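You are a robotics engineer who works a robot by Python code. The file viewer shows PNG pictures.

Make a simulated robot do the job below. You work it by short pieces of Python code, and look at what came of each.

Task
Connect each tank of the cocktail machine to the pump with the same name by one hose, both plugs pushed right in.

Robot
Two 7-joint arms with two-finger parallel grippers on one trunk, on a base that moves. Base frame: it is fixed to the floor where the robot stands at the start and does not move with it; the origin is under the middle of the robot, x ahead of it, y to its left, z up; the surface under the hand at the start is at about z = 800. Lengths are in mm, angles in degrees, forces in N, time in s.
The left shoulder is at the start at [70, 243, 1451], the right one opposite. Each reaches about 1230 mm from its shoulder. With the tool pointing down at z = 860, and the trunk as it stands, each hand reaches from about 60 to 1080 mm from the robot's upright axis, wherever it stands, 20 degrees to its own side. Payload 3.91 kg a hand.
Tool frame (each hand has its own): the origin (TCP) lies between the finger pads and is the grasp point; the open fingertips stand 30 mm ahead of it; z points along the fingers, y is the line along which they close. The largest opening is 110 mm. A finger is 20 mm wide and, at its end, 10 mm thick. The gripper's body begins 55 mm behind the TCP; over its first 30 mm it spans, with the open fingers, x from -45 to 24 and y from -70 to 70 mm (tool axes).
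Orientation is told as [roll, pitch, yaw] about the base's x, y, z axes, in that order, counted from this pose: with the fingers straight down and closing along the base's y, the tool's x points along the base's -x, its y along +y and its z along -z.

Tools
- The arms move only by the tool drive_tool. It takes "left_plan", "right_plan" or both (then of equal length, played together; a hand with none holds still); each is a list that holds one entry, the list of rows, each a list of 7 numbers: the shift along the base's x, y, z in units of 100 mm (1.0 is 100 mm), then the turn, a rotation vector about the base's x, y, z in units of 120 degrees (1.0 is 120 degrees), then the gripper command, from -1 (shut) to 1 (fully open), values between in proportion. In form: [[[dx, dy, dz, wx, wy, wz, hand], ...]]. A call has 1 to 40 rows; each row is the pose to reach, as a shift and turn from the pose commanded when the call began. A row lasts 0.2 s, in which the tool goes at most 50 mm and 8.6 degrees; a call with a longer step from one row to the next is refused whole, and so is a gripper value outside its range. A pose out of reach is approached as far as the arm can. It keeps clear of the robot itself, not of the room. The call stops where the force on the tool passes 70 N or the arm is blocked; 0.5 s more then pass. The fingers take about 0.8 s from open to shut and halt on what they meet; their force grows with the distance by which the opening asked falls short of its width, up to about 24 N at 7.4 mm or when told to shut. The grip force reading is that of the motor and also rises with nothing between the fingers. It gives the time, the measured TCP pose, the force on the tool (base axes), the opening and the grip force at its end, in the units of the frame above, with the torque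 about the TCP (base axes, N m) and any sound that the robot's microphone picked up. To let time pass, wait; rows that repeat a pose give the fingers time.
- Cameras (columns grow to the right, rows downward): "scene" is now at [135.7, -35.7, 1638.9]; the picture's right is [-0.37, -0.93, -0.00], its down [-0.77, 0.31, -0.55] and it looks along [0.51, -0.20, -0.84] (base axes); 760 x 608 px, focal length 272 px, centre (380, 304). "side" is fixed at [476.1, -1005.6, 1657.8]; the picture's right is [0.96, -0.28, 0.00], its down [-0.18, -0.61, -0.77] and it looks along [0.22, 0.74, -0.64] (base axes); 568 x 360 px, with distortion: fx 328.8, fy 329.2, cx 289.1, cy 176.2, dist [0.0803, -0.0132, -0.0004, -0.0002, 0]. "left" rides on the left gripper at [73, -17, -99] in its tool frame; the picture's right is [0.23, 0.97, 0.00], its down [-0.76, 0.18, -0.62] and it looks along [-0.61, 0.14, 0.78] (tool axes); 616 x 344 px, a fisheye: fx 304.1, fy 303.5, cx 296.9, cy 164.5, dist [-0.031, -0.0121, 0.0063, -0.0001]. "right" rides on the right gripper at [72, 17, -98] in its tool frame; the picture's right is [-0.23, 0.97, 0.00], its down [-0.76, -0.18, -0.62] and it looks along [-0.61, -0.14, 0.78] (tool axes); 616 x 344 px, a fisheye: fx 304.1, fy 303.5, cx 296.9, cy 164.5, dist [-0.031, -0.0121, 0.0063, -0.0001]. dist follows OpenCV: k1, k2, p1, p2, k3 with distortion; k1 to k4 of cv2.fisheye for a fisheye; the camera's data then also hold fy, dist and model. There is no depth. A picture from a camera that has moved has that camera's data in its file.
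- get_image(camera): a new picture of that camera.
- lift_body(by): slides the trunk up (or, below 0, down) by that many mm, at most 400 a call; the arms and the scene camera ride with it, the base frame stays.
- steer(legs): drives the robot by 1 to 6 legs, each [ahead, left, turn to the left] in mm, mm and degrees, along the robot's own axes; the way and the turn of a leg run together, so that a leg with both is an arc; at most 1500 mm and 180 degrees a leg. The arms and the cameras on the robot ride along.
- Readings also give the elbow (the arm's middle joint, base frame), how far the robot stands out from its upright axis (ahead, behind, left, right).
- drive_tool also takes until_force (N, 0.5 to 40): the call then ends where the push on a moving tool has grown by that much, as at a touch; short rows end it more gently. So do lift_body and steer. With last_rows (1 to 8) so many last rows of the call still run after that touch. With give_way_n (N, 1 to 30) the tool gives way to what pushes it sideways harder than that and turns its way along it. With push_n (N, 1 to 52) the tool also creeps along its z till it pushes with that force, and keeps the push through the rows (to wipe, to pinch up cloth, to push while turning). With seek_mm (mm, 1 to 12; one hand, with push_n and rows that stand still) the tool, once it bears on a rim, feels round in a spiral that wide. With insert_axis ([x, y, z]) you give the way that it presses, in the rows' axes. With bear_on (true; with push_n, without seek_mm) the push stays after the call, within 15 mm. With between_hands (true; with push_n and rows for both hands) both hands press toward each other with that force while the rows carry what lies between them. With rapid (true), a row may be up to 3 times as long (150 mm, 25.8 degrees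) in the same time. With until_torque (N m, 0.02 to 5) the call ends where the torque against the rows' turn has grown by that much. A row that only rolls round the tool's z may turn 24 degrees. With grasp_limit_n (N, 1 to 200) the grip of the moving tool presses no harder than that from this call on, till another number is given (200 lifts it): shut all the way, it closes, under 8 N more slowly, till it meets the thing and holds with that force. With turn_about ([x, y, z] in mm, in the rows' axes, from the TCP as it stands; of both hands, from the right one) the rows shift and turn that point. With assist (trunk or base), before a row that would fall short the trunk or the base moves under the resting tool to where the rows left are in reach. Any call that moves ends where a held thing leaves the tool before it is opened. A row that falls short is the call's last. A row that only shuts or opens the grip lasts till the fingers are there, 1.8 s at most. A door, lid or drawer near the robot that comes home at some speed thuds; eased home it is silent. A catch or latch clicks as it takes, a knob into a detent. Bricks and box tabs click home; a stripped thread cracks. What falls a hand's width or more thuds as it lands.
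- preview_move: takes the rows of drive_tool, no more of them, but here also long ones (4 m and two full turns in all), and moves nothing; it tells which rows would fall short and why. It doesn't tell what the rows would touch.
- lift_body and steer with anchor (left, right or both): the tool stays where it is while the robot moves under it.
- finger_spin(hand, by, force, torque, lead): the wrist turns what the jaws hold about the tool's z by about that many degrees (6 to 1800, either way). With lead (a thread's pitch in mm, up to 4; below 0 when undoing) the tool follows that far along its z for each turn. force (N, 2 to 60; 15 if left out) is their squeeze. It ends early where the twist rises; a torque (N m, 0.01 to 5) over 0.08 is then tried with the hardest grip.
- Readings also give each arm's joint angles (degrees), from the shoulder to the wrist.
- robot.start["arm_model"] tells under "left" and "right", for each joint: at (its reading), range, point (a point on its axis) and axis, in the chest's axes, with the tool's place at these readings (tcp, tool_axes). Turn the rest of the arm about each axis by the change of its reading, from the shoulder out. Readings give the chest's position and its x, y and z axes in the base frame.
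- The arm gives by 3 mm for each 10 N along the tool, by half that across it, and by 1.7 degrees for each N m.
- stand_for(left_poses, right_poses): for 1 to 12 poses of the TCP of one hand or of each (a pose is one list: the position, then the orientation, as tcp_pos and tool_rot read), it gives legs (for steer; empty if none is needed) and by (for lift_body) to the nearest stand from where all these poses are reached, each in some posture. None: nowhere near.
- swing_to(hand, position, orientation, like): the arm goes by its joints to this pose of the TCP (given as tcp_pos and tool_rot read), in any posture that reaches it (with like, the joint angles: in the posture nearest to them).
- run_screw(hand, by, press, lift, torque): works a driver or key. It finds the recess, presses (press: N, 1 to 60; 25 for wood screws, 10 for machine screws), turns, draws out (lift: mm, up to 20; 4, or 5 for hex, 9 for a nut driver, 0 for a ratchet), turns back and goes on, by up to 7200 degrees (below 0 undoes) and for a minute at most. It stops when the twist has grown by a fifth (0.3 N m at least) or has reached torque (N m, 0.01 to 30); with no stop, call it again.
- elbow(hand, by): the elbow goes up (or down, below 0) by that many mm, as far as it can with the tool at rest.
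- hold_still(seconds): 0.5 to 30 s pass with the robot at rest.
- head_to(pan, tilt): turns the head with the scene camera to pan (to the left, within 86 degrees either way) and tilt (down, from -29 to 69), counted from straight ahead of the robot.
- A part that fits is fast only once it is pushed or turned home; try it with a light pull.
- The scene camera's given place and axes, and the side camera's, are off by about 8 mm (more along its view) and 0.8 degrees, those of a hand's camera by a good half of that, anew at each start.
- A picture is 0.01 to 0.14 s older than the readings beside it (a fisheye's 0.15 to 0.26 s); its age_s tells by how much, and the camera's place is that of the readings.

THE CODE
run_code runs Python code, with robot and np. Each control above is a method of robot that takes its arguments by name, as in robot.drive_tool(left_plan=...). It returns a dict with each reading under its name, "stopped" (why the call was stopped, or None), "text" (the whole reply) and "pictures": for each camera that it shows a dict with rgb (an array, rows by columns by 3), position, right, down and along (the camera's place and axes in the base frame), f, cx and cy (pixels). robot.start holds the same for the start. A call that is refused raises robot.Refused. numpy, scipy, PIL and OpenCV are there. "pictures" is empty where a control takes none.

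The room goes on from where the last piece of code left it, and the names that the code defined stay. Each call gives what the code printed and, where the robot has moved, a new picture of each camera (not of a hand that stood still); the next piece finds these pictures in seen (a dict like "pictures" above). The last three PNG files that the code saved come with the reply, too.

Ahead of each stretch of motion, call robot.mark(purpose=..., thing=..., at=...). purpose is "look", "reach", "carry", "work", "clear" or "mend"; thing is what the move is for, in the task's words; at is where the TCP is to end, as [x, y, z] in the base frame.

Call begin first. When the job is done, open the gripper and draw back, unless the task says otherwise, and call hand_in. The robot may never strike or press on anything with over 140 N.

Request:
begin()

```text
The code runs in /workdir/runs/start0.
t: 0.0
left_tcp_pos: [882.7, 33.9, 1326.5]
left_tool_rot: [-7.6, -27.5, 2.0]
left_contact_force: [0.5, 0.0, -0.3]
left_wrist_torque: [0.03, -0.01, 0.01]
left_grip_width: 109.9
left_grasp_force: 0.1
left_joint angles: [48.2, -1.8, -17.8, 98.6, 12.2, -115.5, 24.7]
left_elbow: [496.0, 211.5, 1116.4]
right_tcp_pos: [613.4, -479.8, 1340.5]
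right_tool_rot: [0.0, 0.1, 0.0]
right_contact_force: [0.5, 0.0, 0.6]
right_wrist_torque: [-0.01, 0.0, -0.04]
right_grip_width: 109.9
right_grasp_force: 0.0
right_joint angles: [54.6, 74.8, -39.1, 120.0, -90.0, 108.4, -138.9]
right_elbow: [217.5, -756.5, 1379.8]
trunk travel left (down, up): [-896.0, 44.0]
robot x, y, heading: [-0.7, -2.5, -0.0]
stands out: [907.0, 270.0, 306.0, 857.0]
chest position: [12.9, -5.7, 1450.5]
chest axes: [[1.0, 0.0, -0.0088], [0.0, 1.0, 0.0043], [0.0088, -0.0043, 1.0]]
head pan, tilt: [-21.9, 56.1]
at 0 s; pictures: scene, right, left, side
```

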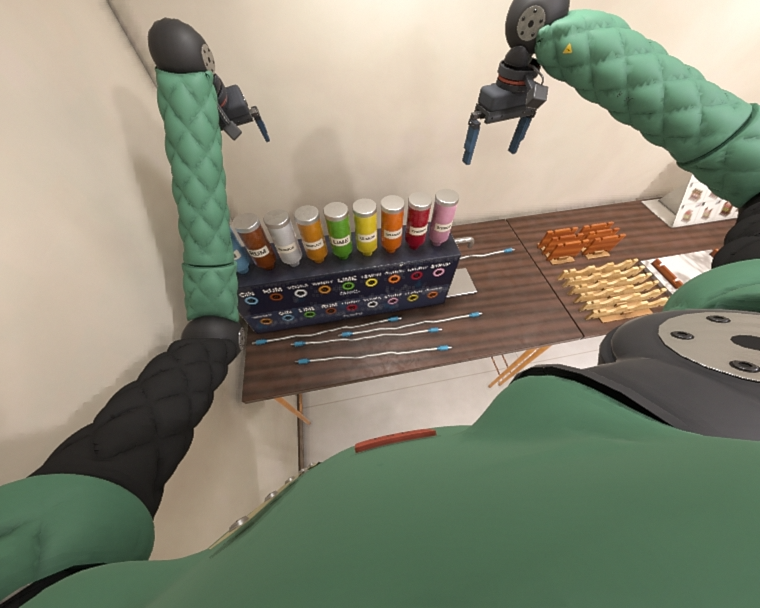

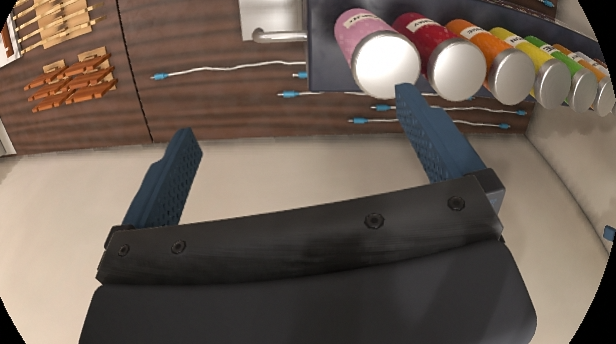

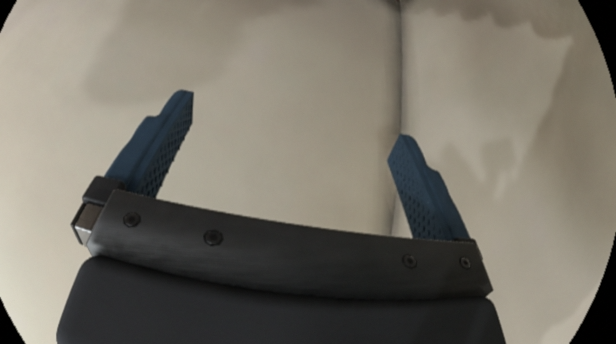

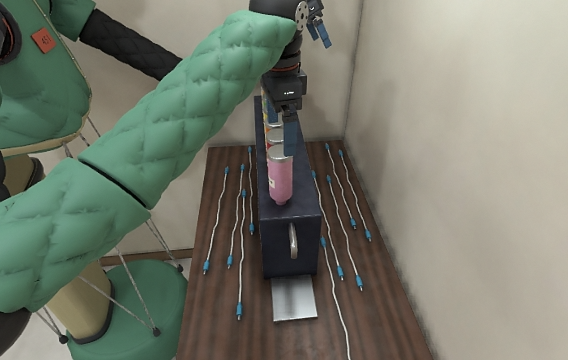

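```python
import numpy as np, cv2, os
from PIL import Image
print(robot.start.keys())
P=robot.start['pictures']
for k,v in P.items():
    print(k,{a:(b if a!='rgb' else b.shape) for a,b in v.items()})
def crop(pic,box,s,name):
    im=Image.fromarray(pic['rgb'].astype(np.uint8)).crop(box)
    im=im.resize((int(im.width*s),int(im.height*s)),Image.LANCZOS); im.save(name)
crop(P['scene'],(220,170,540,400),4.5,'a.png')
crop(P['side'],(170,80,420,360),4,'b.png')
crop(P['right'],(130,0,616,160),3,'c.png')
print(robot.start['arm_model'])
print(os.listdir('.'))
```

```text
dict_keys(['stopped', 'text', 't', 'left_tcp_pos', 'left_tool_rot', 'left_contact_force', 'left_wrist_torque', 'left_grip_width', 'left_grasp_force', 'left_joint angles', 'left_elbow', 'right_tcp_pos', 'right_tool_rot', 'right_contact_force', 'right_wrist_torque', 'right_grip_width', 'right_grasp_force', 'right_joint angles', 'right_elbow', 'trunk travel left (down, up)', 'robot x, y, heading', 'stands out', 'chest position', 'chest axes', 'head pan, tilt', 'pictures', 'arm_model'])
scene {'position': array([ 135.7,  -35.7, 1638.9]), 'right': array([-3.728e-01, -9.279e-01, -7.000e-04]), 'down': array([-0.7747,  0.3117, -0.5501]), 'along': array([ 0.5107, -0.2045, -0.8351]), 'f': 271.8, 'cx': 380.0, 'cy': 304.0, 'age_s': 0.032, 'rgb': (608, 760, 3)}
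right {'position': array([ 542.8, -463.8, 1437.9]), 'right': array([2.262e-01, 9.741e-01, 2.000e-04]), 'down': array([ 0.7635, -0.1773,  0.6211]), 'along': array([ 0.605 , -0.1403, -0.7838]), 'f': 304.1, 'cx': 296.9, 'cy': 164.5, 'fy': 303.5, 'dist': array([-0.031 , -0.0121,  0.0063, -0.0001]), 'model': 'fisheye', 'age_s': 0.243, 'rgb': (344, 616, 3)}
left {'position': array([ 771.5,   26.2, 1382.2]), 'right': array([-0.1731,  0.96  , -0.2201]), 'down': array([0.3904, 0.272 , 0.8795]), 'along': array([ 0.9042,  0.0664, -0.4219]), 'f': 304.1, 'cx': 296.9, 'cy': 164.5, 'fy': 303.5, 'dist': array([-0.031 , -0.0121,  0.0063, -0.0001]), 'model': 'fisheye', 'age_s': 0.211, 'rgb': (344, 616, 3)}
side {'position': array([  476.1, -1005.6,  1657.8]), 'right': array([ 0.9593, -0.2824,  0.    ]), 'down': array([-0.1804, -0.6128, -0.7693]), 'along': array([ 0.2173,  0.738 , -0.6388]), 'f': 328.8, 'cx': 289.1, 'cy': 176.2, 'fy': 329.2, 'dist': array([ 0.0803, -0.0132, -0.0004, -0.0002,  0.    ]), 'model': 'radial', 'age_s': 0.07, 'rgb': (360, 568, 3)}
{'left': {'at': [48.22, -1.78, -17.82, 98.61, 12.2, -115.47, 24.75], 'range': [[-66.0, 170.0], [-23.0, 147.0], [-147.0, 147.0], [2.0, 144.0], [-164.0, 164.0], [-115.0, 115.0], [-172.0, 172.0]], 'point': [[57.2, 162.1, 0.6], [57.2, 248.8, 0.2], [179.1, 243.2, -106.7], [486.5, 219.1, -329.5], [597.6, 169.2, -219.7], [767.8, 69.3, 56.6], [794.2, 62.5, 8.8]], 'axis': [[0.0, -1.0, 0.0043], [0.6597, 0.0032, 0.7515], [-0.7512, 0.034, 0.6592], [-0.2242, -0.9525, -0.2063], [-0.5014, 0.2942, -0.8137], [-0.3958, -0.9143, -0.0867], [-0.4791, 0.125, 0.8688]], 'slides': [False, False, False, False, False, False, False], 'tcp': [858.8, 45.6, -108.5], 'tool_axes': [[-0.8772, -0.0327, -0.479], [0.0314, 0.9916, -0.1253], [0.4791, -0.125, -0.8688]]}, 'right':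 {'at': [54.58, 74.77, -39.13, 119.97, -90.0, 108.37, -138.86], 'range': [[-66.0, 170.0], [-23.0, 147.0], [-147.0, 147.0], [2.0, 144.0], [-164.0, 164.0], [-115.0, 115.0], [-172.0, 172.0]], 'point': [[57.2, -149.6, 1.9], [57.2, -236.2, 2.3], [92.1, -392.9, -21.4], [208.7, -752.2, -66.1], [346.4, -680.0, -14.1], [587.3, -467.2, 95.0], [588.2, -467.6, 40.0]], 'axis': [[0.0, -1.0, 0.0043], [-0.5724, -0.0035, -0.82], [0.2153, -0.9655, -0.1462], [-0.2526, -0.1996, 0.9468], [0.7096, 0.627, 0.3215], [-0.6578, 0.7531, -0.0167], [0.0161, -0.0082, -0.9998]], 'slides': [False, False, False, False, False, False, False], 'tcp': [590.4, -468.7, -95.0], 'tool_axes': [[-0.9999, -0.0001, -0.0161], [0.0001, 1.0, -0.0082], [0.0161, -0.0082, -0.9998]]}}
['now.json', '.link', '.new', 'a.png', '.mark', 'c.png', '.shown', 'printed.txt', 'pics', 'b.png']
at 0 s; pictures: a.png, b.png, c.png
```

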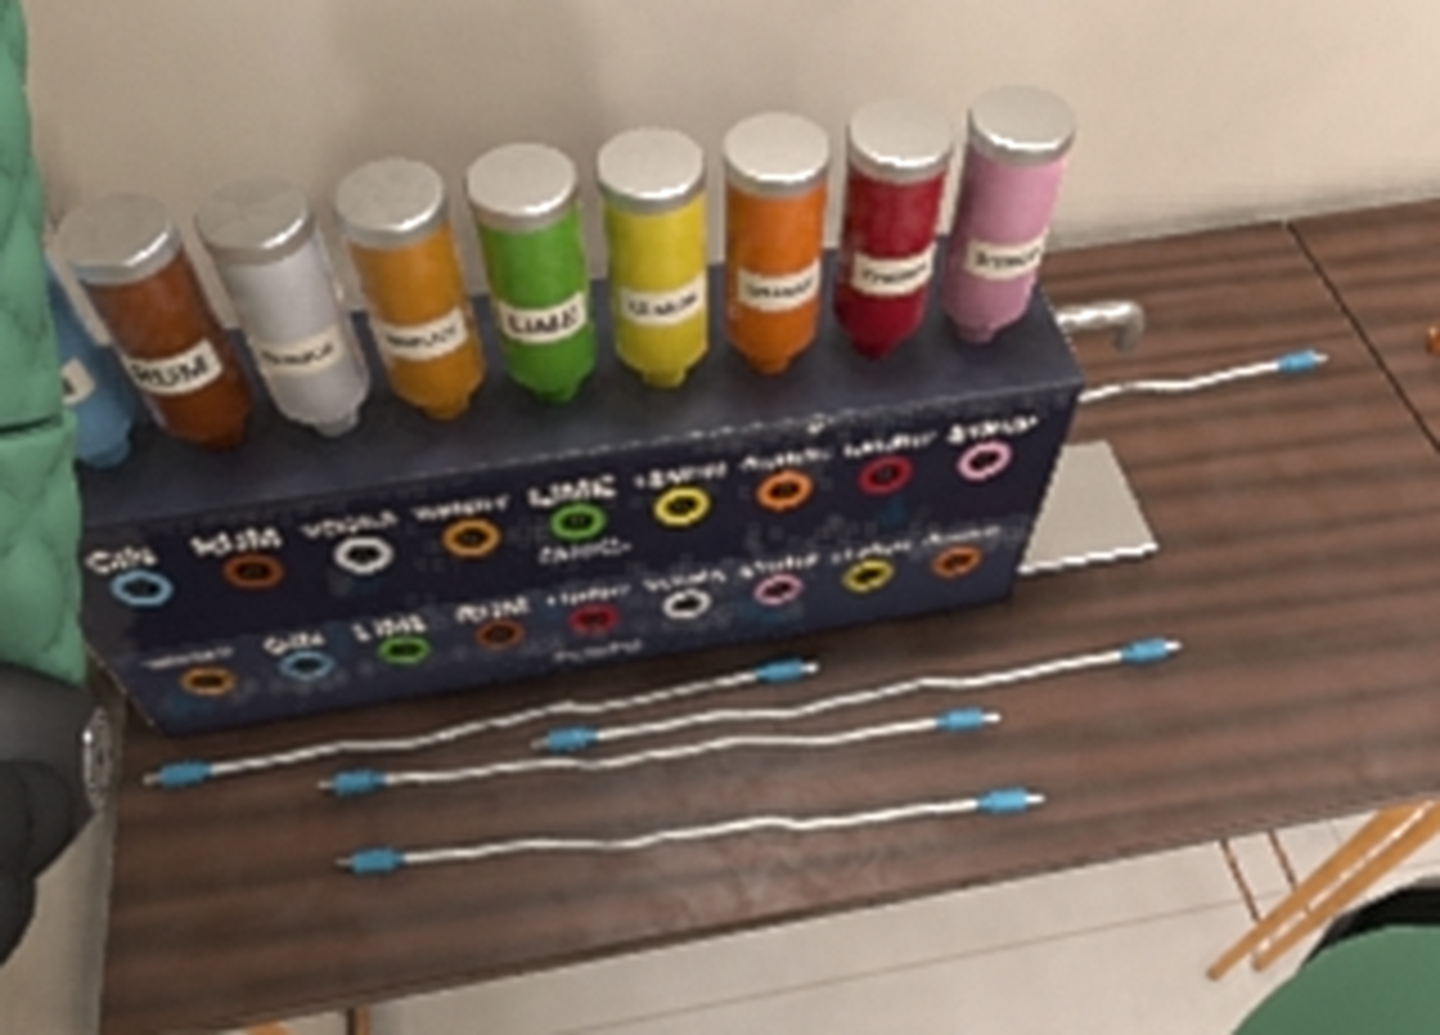

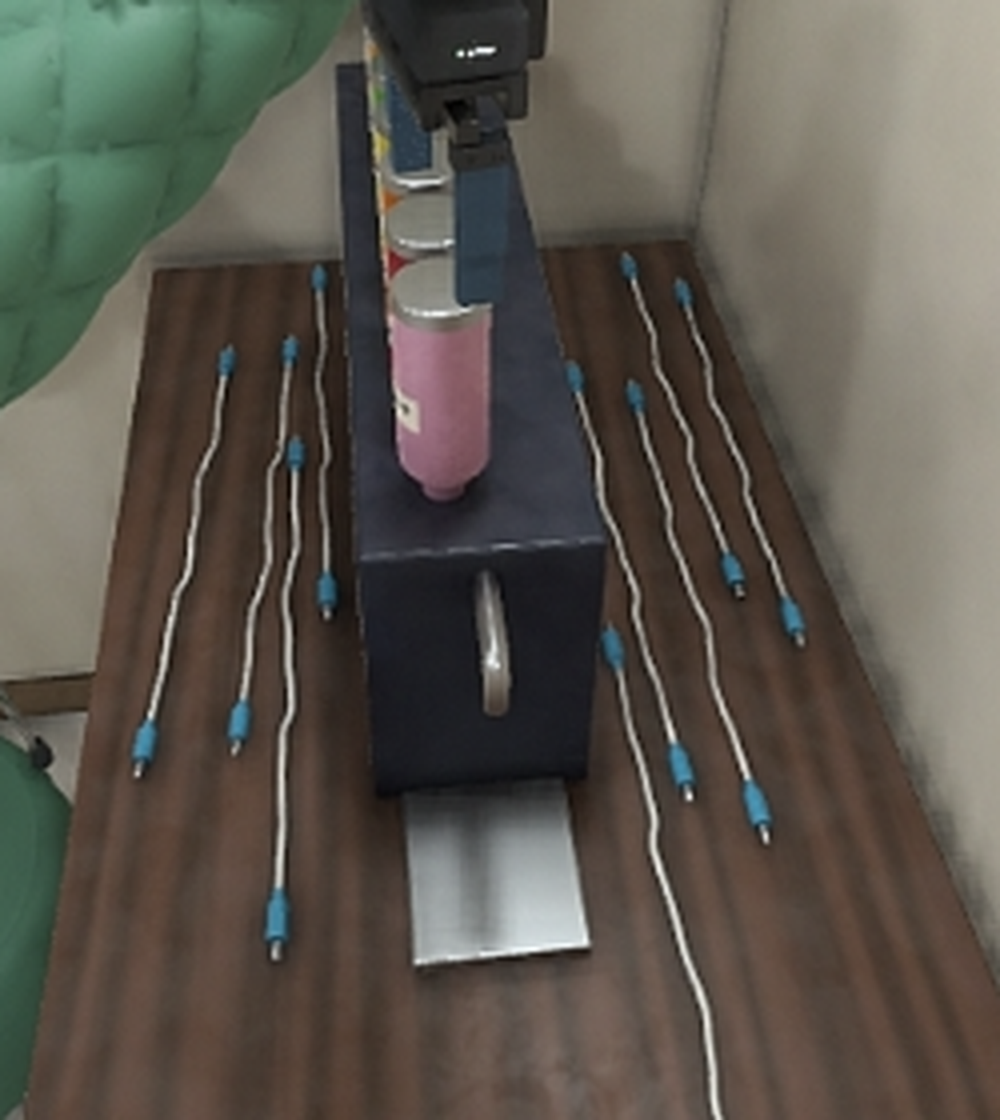

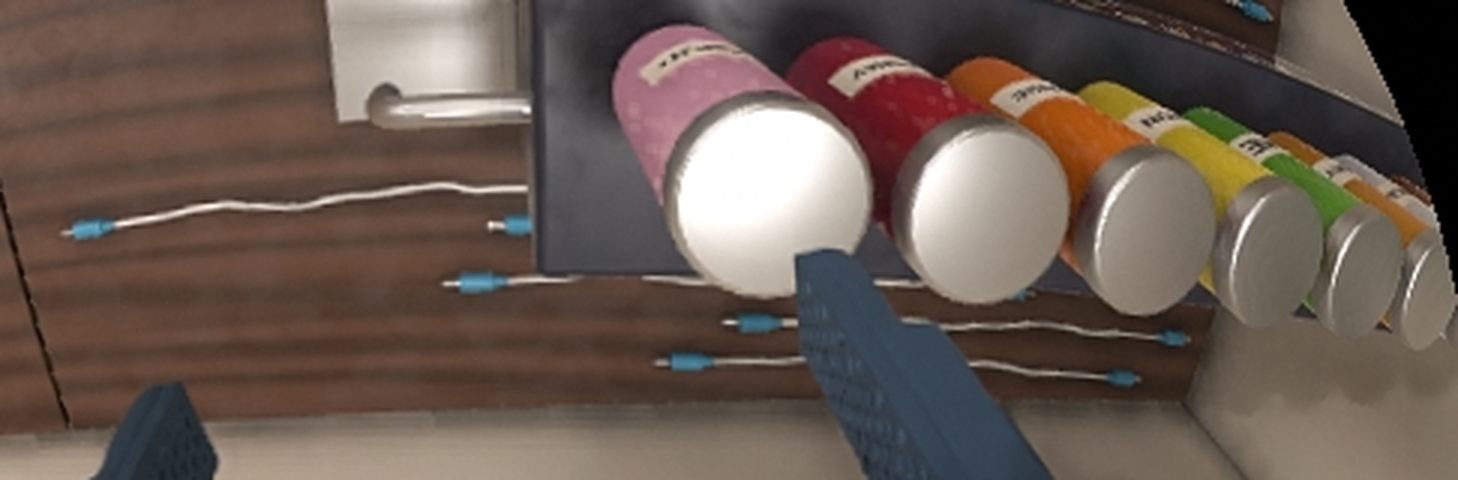

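```python
from scipy.spatial.transform import Rotation as Rot
np.set_printoptions(precision=1,suppress=True,linewidth=160)
def Kof(p): return np.array([[p['f'],0,p['cx']],[0,p.get('fy',p['f']),p['cy']],[0,0,1.]])
def Rof(p): return np.stack([p['right'],p['down'],p['along']],1)
def ray(p,uv):
    uv=np.array(uv,float).reshape(-1,1,2)
    m=p.get('model')
    if m=='fisheye': n=cv2.fisheye.undistortPoints(uv,Kof(p),np.array(p['dist'],float))
    elif m=='radial': n=cv2.undistortPoints(uv,Kof(p),np.array(p['dist'],float))
    else: n=cv2.undistortPoints(uv,Kof(p),None)
    n=n.reshape(-1,2); d=np.c_[n,np.ones(len(n))]@Rof(p).T
    d/=np.linalg.norm(d,axis=1)[:,None]
    return d[0] if len(d)==1 else d
def proj(p,X):
    X=np.array(X,float).reshape(-1,3); c=(X-p['position'])@Rof(p)
    m=p.get('model')
    if m=='fisheye':
        r=np.hypot(c[:,0],c[:,1]); th=np.arctan2(r,c[:,2]); k=p['dist']
        td=th*(1+k[0]*th**2+k[1]*th**4+k[2]*th**6+k[3]*th**8)
        s=td/np.maximum(r,1e-9)
        o=np.c_[p['f']*c[:,0]*s+p['cx'],p['fy']*c[:,1]*s+p['cy']]
    else:
        o=cv2.projectPoints(c.reshape(-1,1,3),np.zeros(3),np.zeros(3),Kof(p),np.array(p['dist'],float) if m=='radial' else None)[0].reshape(-1,2)
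    return o[0] if len(o)==1 else o
def onplane(p,uv,ax,val):
    d=ray(p,uv); o=np.array(p['position'])
    if d.ndim==1: return o+d*(val-o[ax])/d[ax]
    return o+d*((val-o[ax])/d[:,ax])[:,None]
def tri(obs):
    A=np.zeros((3,3));b=np.zeros(3)
    for p,uv in obs:
        d=ray(p,uv);M=np.eye(3)-np.outer(d,d);A+=M;b+=M@p['position']
    X=np.linalg.solve(A,b)
    return X,[round(float(np.linalg.norm(np.cross(X-p['position'],ray(p,uv)))),1) for p,uv in obs]
S=P['scene'];D=P['side'];RR=P['right']
sa=lambda x,y:(220+x/4.5-.5,170+y/4.5-.5)
sb=lambda x,y:(170+x/4-.5,80+y/4-.5)
sc=lambda x,y:(130+x/3-.5,y/3-.5)
pairs={'h1R':((1005,801),(145,742)),'h1L':((375,861),(227,361)),'h2R':((962,720),(240,720)),'h2L':((355,783),(290,350)),
'h3R':((1146,652),(276,915)),'h3L':((570,739),(295,453)),'h4R':((785,671),(327,592)),'h4L':((185,774),(319,279)),
'topFR':((1082,385),(360,553)),'botFR':((1012,600),(378,795)),'tray':((1157,547),(415,964))}
for k,(a,b) in pairs.items(): print(k,*tri([(S,sa(*a)),(D,sb(*b))]), onplane(S,sa(*a),2,807), onplane(D,sb(*b),2,807))
print('topBR',*tri([(D,sb(606,541)),(RR,sc(537,272))]))
for k,(a,b) in {'b1R':((90,229),None),'b3R':((478,283),(755,805)),'b4R':((757,323),(733,572)),'b5R':((688,362),(791,617)),'b4L':((1172,338),(628,266)),'b5L':((1122,378),(683,292))}.items():
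    if b: print(k,*tri([(RR,sc(*a)),(D,sb(*b))]))
    else: print(k,onplane(RR,sc(*a),2,807))
for k,b in {'b1L':(612,647),'b2R':(680,765),'b2L':(574,376),'b3L':(635,395),'tblFL':(153,268),'tblBL':(690,240),'tblF':(30,1100),'tblB':(1000,985)}.items(): print(k,onplane(D,sb(*b),2,803))
```

```text
h1R [ 404.  -363.8  817.5] [1.0, 1.0] [ 406.5 -368.3  807. ] [ 404.  -355.4  807. ]
h1L [526.8  71.1 822. ] [0.2, 0.2] [533.8  73.  807. ] [527.9  90.7 807. ]
h2R [ 474.4 -365.8  818.5] [1.1, 1.1] [ 478.  -370.7  807. ] [ 475.5 -356.4  807. ]
h2L [591.2  71.  822.2] [0.2, 0.2] [599.5  72.9 807. ] [593.5  90.7 807. ]
h3R [ 474.6 -527.6  818.8] [1.9, 1.9] [ 477.6 -535.1  807. ] [ 476.4 -520.   807. ]
h3L [567.5 -85.6 822.4] [0.8, 0.8] [574.7 -86.7 807. ] [569.9 -68.  807. ]
h4R [ 563.2 -258.8  818.6] [0.6, 0.6] [ 568.6 -262.1  807. ] [ 564.9 -248.1  807. ]
h4L [643.8 184.6 823.9] [0.2, 0.2] [654.2 189.1 807. ] [647.4 209.  807. ]
topFR [ 561.3 -452.9 1063.2] [2.6, 2.6] [ 746.5 -638.6  807. ] [ 601.4 -212.1  807. ]
botFR [ 559.8 -456.8  814.2] [2.4, 2.4] [ 560.9 -460.8  807. ] [ 562.7 -450.8  807. ]
tray [ 555.2 -588.6  824. ] [1.4, 1.4] [ 562.5 -600.3  807. ] [ 558.2 -579.4  807. ]
topBR [ 710.5 -486.7 1065.9] [0.4, 0.4]
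b1R [ 695.9 -832.   807. ]
b3R [ 816.8 -545.7  825.7] [0.3, 0.3]
b4R [ 892.6 -343.9  830.7] [1.0, 1.0]
b5R [ 916.2 -401.9  831.5] [1.1, 1.1]
b4L [943.6  39.4 875.5] [3.8, 3.8]
b5L [988.3  -3.1 861.7] [4.4, 4.4]
b1L [ 777.8 -368.8  803. ]
b2R [ 786.7 -487.2  803. ]
b2L [866.  -29.2 803. ]
b3L [914.8 -75.1 803. ]
tblFL [472.3 288.2 803. ]
tblBL [1080.5  169.7  803. ]
tblF [ 316.  -588.9  803. ]
tblB [ 919.7 -693.8  803. ]
at 0 s; pictures: none, as the robot has not moved
```

```python
import time
O=np.array([561.,-455.,0]); ang=np.radians(-10.0)
EV=np.array([np.cos(ang),np.sin(ang),0]); EU=np.array([-np.sin(ang),np.cos(ang),0]); EZ=np.array([0,0,1.])
def toM(X): X=np.array(X,float)-O; return np.stack([X@EV,X@EU,X[...,2]],-1)   # (v,u,z)
def fromM(m): m=np.array(m,float); return O+m[...,0:1]*EV+m[...,1:2]*EU+m[...,2:3]*EZ
def onM(p,uv,ax,val):
    d=np.atleast_2d(ray(p,uv)); d=np.stack([d@EV,d@EU,d[:,2]],1); o=toM(p['position'])
    r=o+d*((val-o[ax])/d[:,ax])[:,None]
    return r[0] if len(r)==1 else r
up=[(143,587),(253,571),(363,554),(471,538),(578,522),(682,506),(785,490),(886,475),(985,460)]
lo=[(208,681),(306,665),(403,649),(499,634),(593,619),(686,604),(778,589),(868,575),(957,561)]
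print(onM(S,[sa(*a) for a in up],0,0)); print(onM(S,[sa(*a) for a in lo],0,0))
print('botFL',onM(S,sa(165,735),2,812),'botFR',onM(S,sa(1012,600),2,812))
print('table',onM(S,[(243,403),(400,367),(582,336),(507,220),(640,200)],2,812))
print('floor left wall',onM(S,[(299,400),(300,465)],2,0))
print('tank tops',onM(S,[sa(1022,118),sa(522,178),sa(118,230)],0,75))
print('tank top pink',toM(tri([(S,sa(1022,118)),(D,sb(442,285)),(RR,sc(768,200))])[0]))
L=P['left']
for uv in [(402,10),(400,60),(397,110),(392,210)]:
    print('corner',onM(L,uv,0,400),onM(L,uv,0,420))
print('side corner',onM(D,[(361,10),(345,135)],0,400))
print('side floor',onM(D,[(130,262),(190,258)],2,0))
print('right wall edge',onM(RR,[(20,155),(150,141),(300,137),(525,134)],2,812))
crop(S,(430,0,620,180),6,'a.png'); crop(S,(100,0,330,200),5,'b.png'); crop(D,(0,0,568,360),2.6,'c.png')
print(toM(robot.start['left_elbow']),toM(robot.start['left_tcp_pos']),toM(robot.start['right_tcp_pos']),toM([0,0,0]))
```

```text
[[   0.   603.1 1012. ]
 [   0.   537.1 1009.8]
 [   0.   469.1 1008.5]
 [   0.   401.  1006.6]
 [   0.   331.9 1004.8]
 [   0.   263.1 1003.4]
 [   0.   193.5 1002.2]
 [   0.   123.6 1000.3]
 [   0.    53.5  998.7]]
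[[  0.  603.9 895.3]
 [  0.  536.8 893.8]
 [ -0.  469.1 892.6]
 [  0.  400.8 890.3]
 [  0.  332.5 888.4]
 [  0.  263.5 886.6]
 [  0.  193.7 885.1]
 [  0.  124.1 882.6]
 [  0.   53.7 880.4]]
botFL [ 13.5 664.4 812. ] botFR [ -2.   -3.7 812. ]
table [[ -216.3   693.2   812. ]
 [ -204.8   214.7   812. ]
 [ -226.1  -413.7   812. ]
 [  371.6  -435.4   812. ]
 [  373.3 -1135.1   812. ]]
floor left wall [[   4.   721.     0. ]
 [-329.1  730.8    0. ]]
tank tops [[  75.    45.7 1209.7]
 [  75.   330.7 1214.2]
 [  75.   541.2 1215.3]]
tank top pink [  60.4   53.1 1222.8]
corner [400.  710.6 854.8] [420.  725.  816.7]
corner [ 400.   702.7 1013.6] [420.  716.6 987. ]
corner [ 400.   699.1 1119. ] [ 420.   712.8 1099.9]
corner [ 400.   703.7 1262.5] [ 420.   717.7 1253.8]
side corner [[ 400.   668.9 1356.5]
 [ 400.   659.4  857.2]]
side floor [[-787.5  744.1    0. ]
 [-444.   728.3    0. ]]
right wall edge [[  375.7 -1091.4   812. ]
 [  376.4  -430.4   812. ]
 [  393.    -26.    812. ]
 [  396.9   668.1   812. ]]
[-179.7  645.1 1116.4] [ 231.9  537.3 1326.5] [  55.9  -15.3 1340.5] [-631.5  350.7    0. ]
at 0 s; pictures: a.png, b.png, c.png
```

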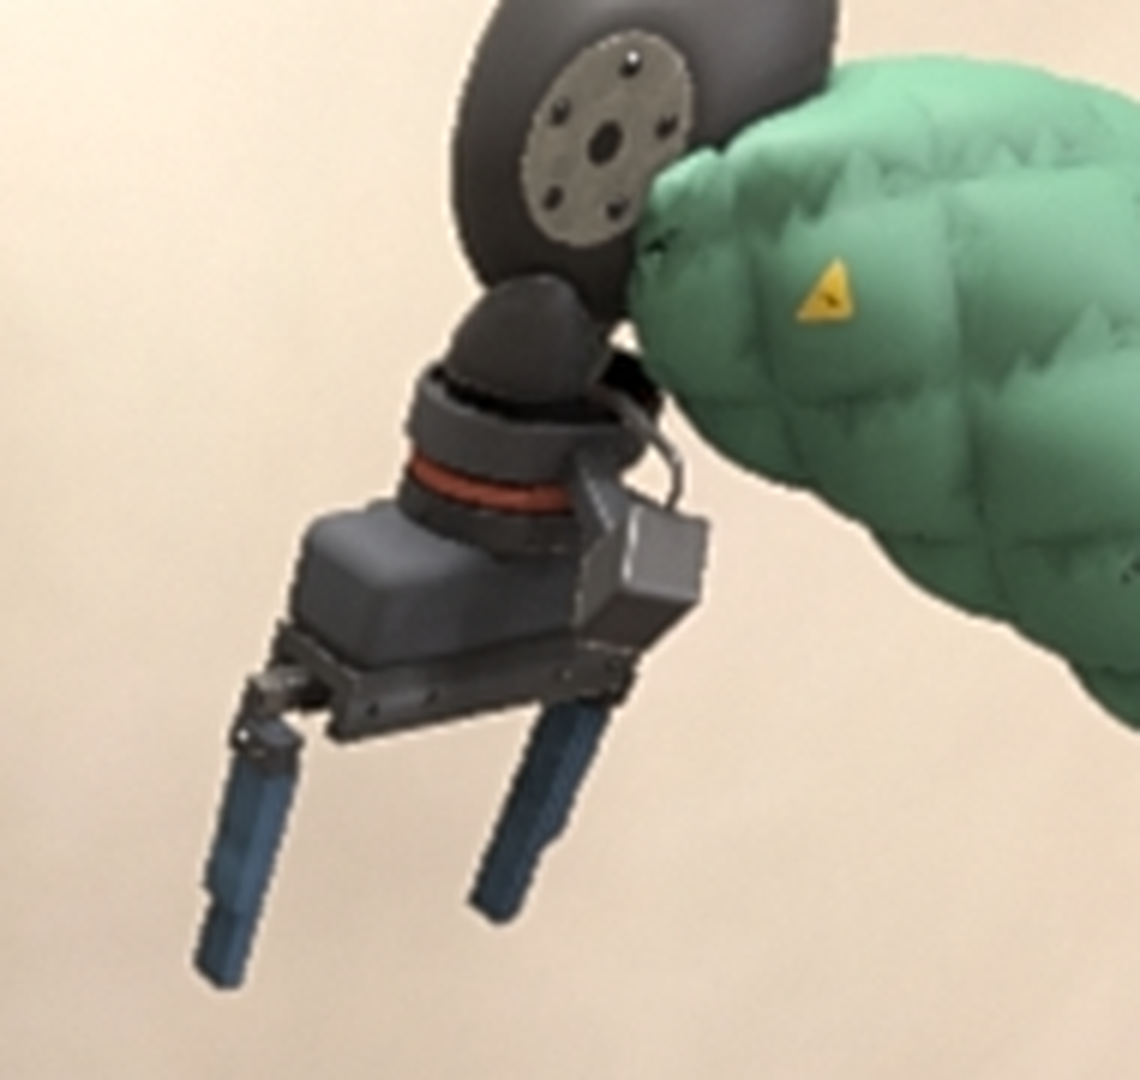

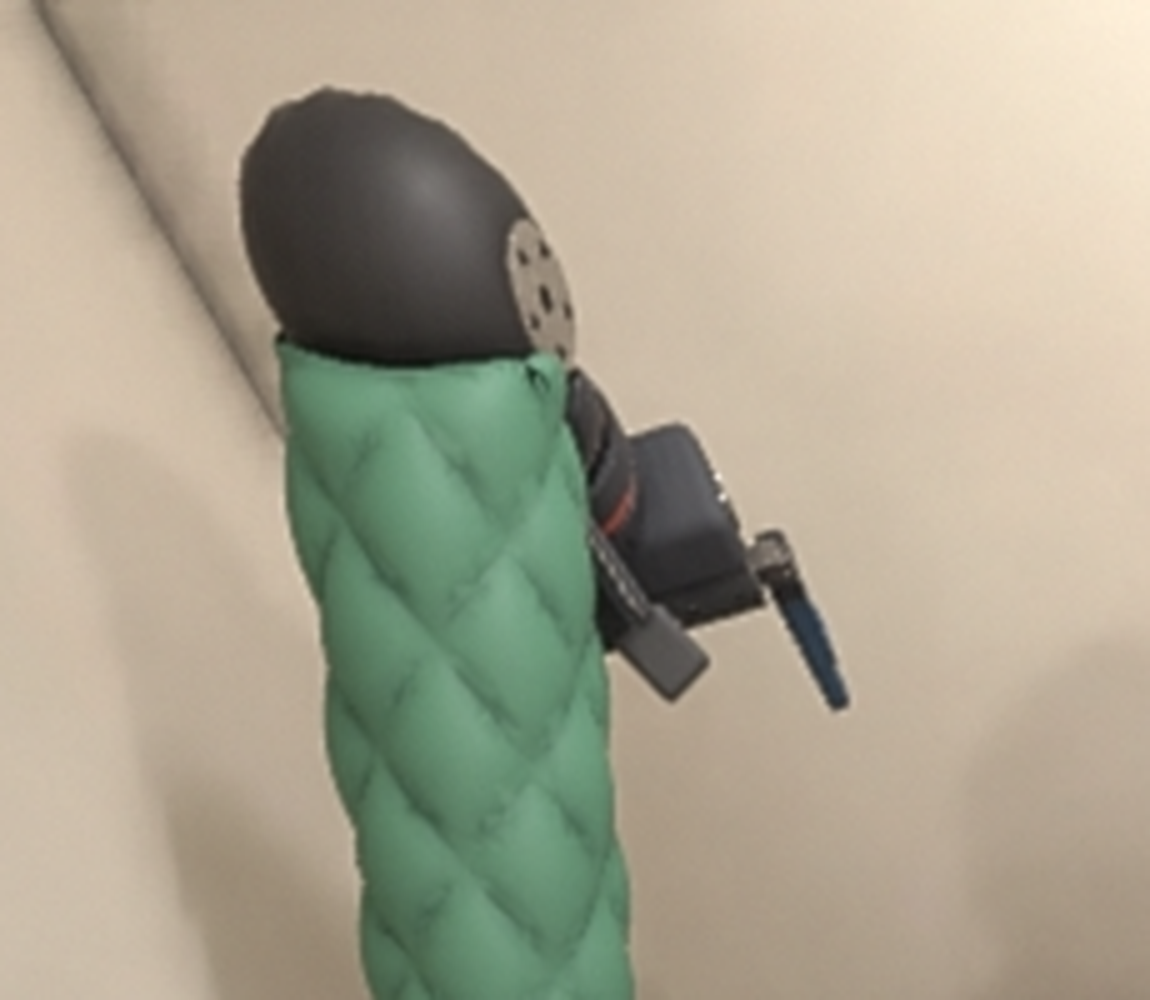

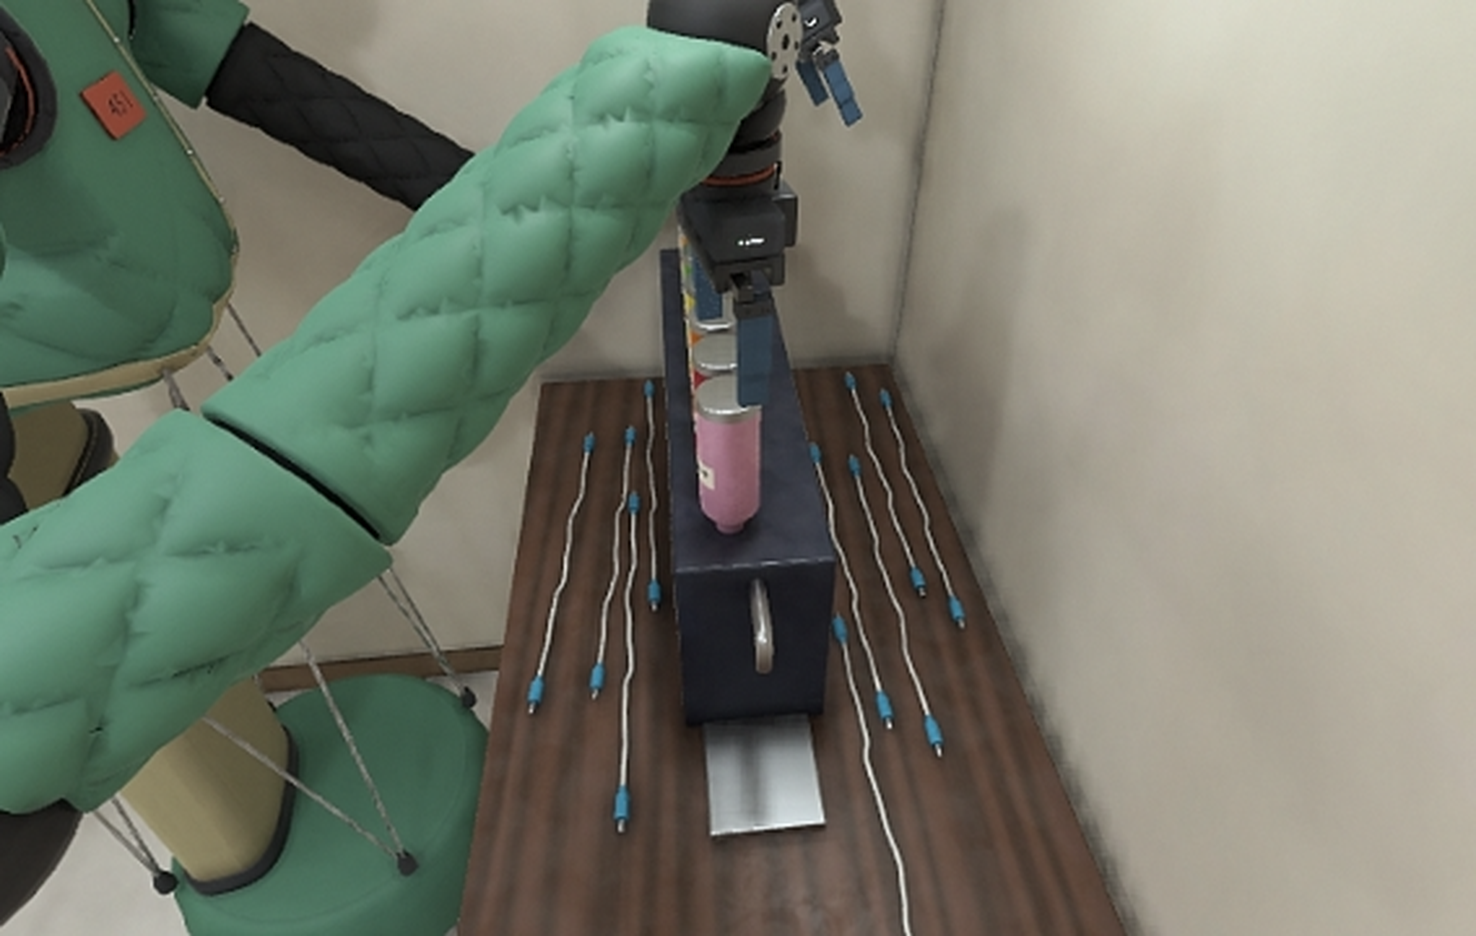

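```python
AM=robot.start['arm_model']
R0=np.diag([-1.,1,-1])
def rpy2R(r): return Rot.from_euler('xyz',r,degrees=True).as_matrix()@R0
def R2rpy(R): return Rot.from_matrix(R@R0.T).as_euler('xyz',degrees=True)
def fkc(hand,q):
    m=AM[hand]; R=np.eye(3); t=np.zeros(3); pts=[];axs=[]
    for i in range(7):
        p=R@np.array(m['point'][i])+t; a=R@np.array(m['axis'][i]); a/=np.linalg.norm(a)
        pts.append(p);axs.append(a)
        Ri=Rot.from_rotvec(a*np.radians(q[i]-m['at'][i])).as_matrix()
        R=Ri@R; t=Ri@(t-p)+p
    return R@np.array(m['tcp'])+t, R@np.array(m['tool_axes']).T, np.array(pts),np.array(axs)
def fk(hand,q,ch):
    cp,cR=ch; p,R,pts,axs=fkc(hand,q)
    return cR@p+cp,cR@R,pts@cR.T+cp,axs@cR.T
def chest(r): return np.array(r['chest position']),np.array(r['chest axes']).T
st=robot.start
for h in ['left','right']:
    p,R,pts,axs=fk(h,st[h+'_joint angles'],chest(st)); print(p,R2rpy(R),st[h+'_tcp_pos'],st[h+'_tool_rot'],pts[3],st[h+'_elbow']); print(pts)
r=robot.preview_move(left_plan=[[[-4,1,-3,0,0,0,1]]])
print(r)
r=robot.preview_move(right_plan=[[[-1,4,-4,0,0,.7,1]]])
print(r)
print([a for a in dir(robot) if not a.startswith('_')])
print(st['text'])
```

```text
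[ 870.7   40.3 1334.3] [ -7.9 -28.1   1.9] [882.7, 33.9, 1326.5] [-7.6, -27.5, 2.0] [ 496.4  214.6 1117.5] [496.0, 211.5, 1116.4]
[[  70.1  156.4 1451.3]
 [  70.1  243.1 1451.3]
 [ 191.   237.9 1343.2]
 [ 496.4  214.6 1117.5]
 [ 608.5  164.3 1226.1]
 [ 781.3   63.4 1500.4]
 [ 807.2   56.8 1452.3]]
[ 602.2 -474.2 1348.8] [-0.3 -0.5  0. ] [613.4, -479.8, 1340.5] [0.0, 0.1, 0.0] [ 220.8 -757.7 1379.6] [217.5, -756.5, 1379.8]
[[  70.1 -155.3 1451.3]
 [  70.1 -241.9 1451.3]
 [ 104.8 -398.5 1426.7]
 [ 220.8 -757.7 1379.6]
 [ 358.9 -685.7 1430.8]
 [ 600.7 -473.4 1538.8]
 [ 601.1 -473.6 1483.8]]
{'stopped': None, 'text': 'every row is in reach', 'every row is in reach': '', 'pictures': {}}
{'stopped': None, 'text': 'every row is in reach', 'every row is in reach': '', 'pictures': {}}
['Refused', 'start']
t: 0.0
left_tcp_pos: [882.7, 33.9, 1326.5]
left_tool_rot: [-7.6, -27.5, 2.0]
left_contact_force: [0.5, 0.0, -0.3]
left_wrist_torque: [0.03, -0.01, 0.01]
left_grip_width: 109.9
left_grasp_force: 0.1
left_joint angles: [48.2, -1.8, -17.8, 98.6, 12.2, -115.5, 24.7]
left_elbow: [496.0, 211.5, 1116.4]
right_tcp_pos: [613.4, -479.8, 1340.5]
right_tool_rot: [0.0, 0.1, 0.0]
right_contact_force: [0.5, 0.0, 0.6]
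right_wrist_torque: [-0.01, 0.0, -0.04]
right_grip_width: 109.9
right_grasp_force: 0.0
right_joint angles: [54.6, 74.8, -39.1, 120.0, -90.0, 108.4, -138.9]
right_elbow: [217.5, -756.5, 1379.8]
trunk travel left (down, up): [-896.0, 44.0]
robot x, y, heading: [-0.7, -2.5, -0.0]
stands out: [907.0, 270.0, 306.0, 857.0]
chest position: [12.9, -5.7, 1450.5]
chest axes: [[1.0, 0.0, -0.0088], [0.0, 1.0, 0.0043], [0.0088, -0.0043, 1.0]]
head pan, tilt: [-21.9, 56.1]
at 0 s; pictures: scene, side
```

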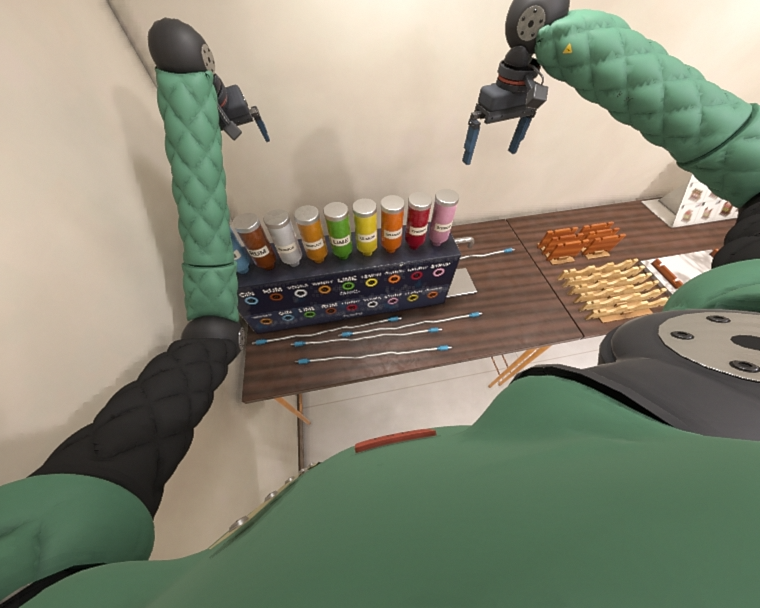

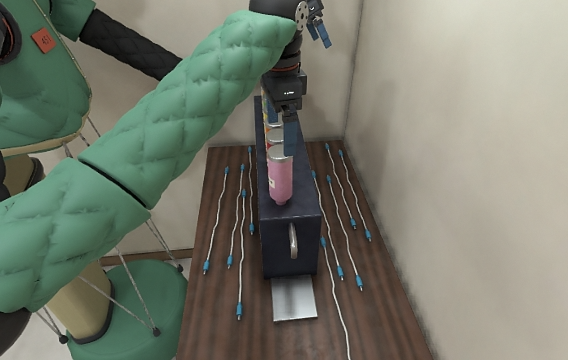

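```python
from scipy.optimize import least_squares
MR=np.stack([EV,EU,EZ],1)
def toolR(yaw,tilt,roll=0):
    # yaw: nipple direction in machine frame (0 = into the face, +90 = to the left)
    a=np.radians(yaw);t=np.radians(tilt)
    n=np.cos(a)*EV+np.sin(a)*EU
    z=np.sin(t)*n-np.cos(t)*EZ; x=-np.cos(t)*n-np.sin(t)*EZ
    return Rot.from_rotvec(n*np.radians(roll)).as_matrix()@np.stack([x,np.cross(z,x),z],1)
def standch(v,u,hd,z=1450):
    a=np.radians(hd)+ang; R=Rot.from_euler('z',a).as_matrix()
    return fromM([v,u,z])+R@np.array([13,-3,0]),R
def swivel(hand,pts):
    s,e,w=pts[1],pts[3],pts[5]; a=(w-s)/np.linalg.norm(w-s)
    d=-EZ+a*a[2]; d/=np.linalg.norm(d); o=np.cross(a,d)*(1 if hand=='left' else -1)
    r=e-s; return np.degrees(np.arctan2(r@o,r@d))
def ik(hand,p,R,ch,q0,sw=None):
    rg=np.array(AM[hand]['range'])
    def f(q):
        pp,RRr,pts,_=fk(hand,q,ch)
        e=list((pp-p)/3)+list(np.degrees(Rot.from_matrix(RRr@R.T).as_rotvec()))
        if sw is not None: e.append(((swivel(hand,pts)-sw+180)%360-180)*0.05)
        else: e+=list((q-np.array(q0))*0.002)
        return e
    s=least_squares(f,np.clip(q0,rg[:,0]+.1,rg[:,1]-.1),bounds=(rg[:,0],rg[:,1]),max_nfev=60)
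    return s.x,np.linalg.norm(s.fun[:6])
def clear(pts):
    # least distances of upper arm / forearm axis to things (radius not taken off)
    M=toM(pts); seg=np.r_[np.linspace(M[1],M[3],12),np.linspace(M[3],M[5],16)]
    def box(lo,hi): return np.linalg.norm(np.maximum(np.maximum(np.array(lo)-seg,seg-np.array(hi)),0),axis=1).min()
    return dict(mach=round(box([0,0,0],[152,665,1065])),tank=round(box([30,22,0],[95,640,1228])),spout=round(box([60,-100,980],[95,0,1045])),table=round(box([-215,-1500,0],[400,720,812])),back=round(400-seg[:,0].max()),left=round(715-seg[:,1].max()))
def tip2tcp(m,R,d=24): return fromM(m)-R[:,2]*d
qR=st['right_joint angles']
print('now swivel',swivel('right',fk('right',qR,chest(st))[2]),swivel('left',fk('left',st['left_joint angles'],chest(st))[2]))
def show(hand,name,m,yaw,ch,sws,tilt=27,roll=0,q0=None):
    R=toolR(yaw,tilt,roll)
    for sw in sws:
        best=None
        for q00 in ([q0] if q0 is not None else [[40,50,-40,100,-60,80,-120],[40,30,-40,100,60,-80,30],[40,50,-40,100,-60,80,100]]):
            q,e=ik(hand,tip2tcp(m,R),R,ch,q00,sw)
            if e<1:
                pts=fk(hand,q,ch)[2]
                print(name,sw,q.round(),'sw',round(swivel(hand,pts)),'el',toM(pts[3]).round(),clear(pts) if q00==q0 or q00[6]==-120 else '')
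ch=standch(-632,350,10)
for nm,m,y in [('h1L',[-125,512,820],90),('h4L',[-66,645,820],90),('p0',[-20,603,890],0),('p8',[-20,53,890],0),('t0',[-20,603,1005],0),('freeR',[-150,200,820],-90),('freeR2',[-100,-300,820],-90)]:
    show('right',nm,m,y,ch,[45,90])
```

```text
now swivel 73.47206174331443 12.016450550320162
h1L 45 [  53.   32. -100.  110. -134.   48. -172.] sw 81 el [-104.  -62. 1162.] {'mach': 117, 'tank': 138, 'spout': 192, 'table': 199, 'back': 504, 'left': 300}
h1L 45 [ 21.  27. -61. 110.  40. -69. -18.] sw 45 el [-290.  -57.  998.] 
h1L 45 [  21.   27.  -61.  110. -140.   69.  162.] sw 45 el [-290.  -58.  998.] 
h1L 90 [  61.   30. -110.  110. -135.   43. -165.] sw 90 el [ -66.  -41. 1209.] {'mach': 105, 'tank': 104, 'spout': 193, 'table': 199, 'back': 466, 'left': 300}
h1L 90 [  61.   30. -110.  110.   45.  -43.   15.] sw 90 el [ -66.  -41. 1209.] 
h1L 90 [  33.   32.  -77.  110. -136.   61.  172.] sw 60 el [-208.  -77. 1060.] 
h4L 45 [  60.   17. -103.   95. -125.   45. -172.] sw 84 el [ -52.   79. 1185.] {'mach': 62, 'tank': 82, 'spout': 196, 'table': 199, 'back': 452, 'left': 167}
h4L 45 [ 32.  15. -67.  94.  42. -67. -16.] sw 45 el [-213.   69. 1010.] 
h4L 45 [  32.   15.  -67.   94. -138.   67.  164.] sw 45 el [-213.   69. 1010.] 
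h4L 90 [  64.   16. -109.   94. -124.   41. -169.] sw 90 el [ -35.   92. 1215.] {'mach': 57, 'tank': 65, 'spout': 215, 'table': 199, 'back': 435, 'left': 167}
h4L 90 [  64.   16. -109.   94.   56.  -41.   11.] sw 90 el [ -35.   92. 1215.] 
h4L 90 [  41.   18.  -79.   94. -132.   60.  172.] sw 59 el [-150.   57. 1064.] 
p0 45 [  41.   13.  -77.  100. -164.   95.  -94.] sw 52 el [-154.  104. 1055.] {'mach': 118, 'tank': 147, 'spout': 238, 'table': 243, 'back': 517, 'left': 112}
p0 45 [ 35.  11. -71. 100.  11. -96.  81.] sw 45 el [-189.  111. 1024.] 
p0 90 [  69.   11. -109.  100. -141.   81.  -67.] sw 90 el [ -18.  143. 1251.] {'mach': 109, 'tank': 53, 'spout': 263, 'table': 269, 'back': 418, 'left': 112}
p0 90 [  69.   11. -109.  100.   39.  -81.  113.] sw 90 el [ -18.  143. 1251.] 
p8 45 [ -16.   34.   -3.  124. -161.   79. -149.] sw 45 el [-552. -184. 1009.] {'mach': 118, 'tank': 147, 'spout': 188, 'table': 249, 'back': 517, 'left': 588}
p8 45 [-16.  34.  -3. 124.  19. -79.  31.] sw 45 el [-552. -184. 1009.] 
p8 45 [-16.  34.  -3. 124.  19. -79.  31.] sw 45 el [-552. -184. 1009.] 
p8 90 [  11.   69.  -50.  124. -156.   63. -109.] sw 90 el [-370. -349. 1240.] {'mach': 118, 'tank': 147, 'spout': 188, 'table': 269, 'back': 517, 'left': 588}
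p8 90 [ 11.  69. -50. 124.  24. -63.  71.] sw 90 el [-370. -349. 1240.] 
p8 90 [ 11.  69. -50. 124.  24. -63.  71.] sw 90 el [-370. -349. 1240.] 
t0 45 [  40.   10.  -68.  108. -164.  107. -100.] sw 45 el [-153.  124. 1054.] {'mach': 146, 'tank': 147, 'spout': 247, 'table': 242, 'back': 517, 'left': 112}
t0 45 [  40.   10.  -68.  108.   16. -107.   80.] sw 45 el [-155.  125. 1053.] 
t0 90 [  75.   13. -104.  108. -134.   87.  -68.] sw 90 el [   2.  131. 1312.] {'mach': 176, 'tank': 80, 'spout': 303, 'table': 384, 'back': 398, 'left': 112}
t0 90 [  75.   13. -104.  108.   46.  -87.  112.] sw 90 el [   2.  131. 1312.] 
freeR 45 [  17.   41.  -60.  118. -154.  115.  -20.] sw 57 el [-322. -172. 1046.] {'mach': 150, 'tank': 180, 'spout': 299, 'table': 199, 'back': 550, 'left': 418}
freeR 45 [  17.   40.  -60.  118.   26. -115.  160.] sw 57 el [-322. -172. 1046.] 
freeR 45 [  17.   41.  -60.  118. -154.  115.  -20.] sw 57 el [-322. -172. 1046.] 
freeR 90 [  54.   44. -105.  118. -131.   97.    5.] sw 90 el [-136. -164. 1205.] {'mach': 146, 'tank': 172, 'spout': 219, 'table': 199, 'back': 536, 'left': 418}
freeR 90 [  32.   45.  -78.  118.   37. -108.  172.] sw 71 el [-239. -185. 1111.] 
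freeR 90 [  54.   44. -105.  118. -131.   97.    5.] sw 90 el [-136. -164. 1205.] 
freeR2 45 [ -25.   40.   15.  105. -164.   91.  -81.] sw 61 el [-595. -248. 1067.] {'mach': 226, 'tank': 260, 'spout': 190, 'table': 199, 'back': 500, 'left': 588}
freeR2 45 [-20.  28.  23. 105.   6. -93.  86.] sw 45 el [-599. -162. 1000.] 
freeR2 45 [ -25.   40.   15.  105. -164.   91.  -81.] sw 61 el [-595. -248. 1067.] 
freeR2 90 [ -30.   62.    0.  105. -149.   81.  -60.] sw 90 el [-531. -359. 1212.] {'mach': 226, 'tank': 260, 'spout': 190, 'table': 199, 'back': 500, 'left': 588}
freeR2 90 [-30.  62.   0. 105.  31. -81. 120.] sw 90 el [-531. -359. 1212.] 
freeR2 90 [ -30.   62.    0.  105. -149.   81.  -60.] sw 90 el [-531. -359. 1212.]
at 0 s; pictures: none, as the robot has not moved
```

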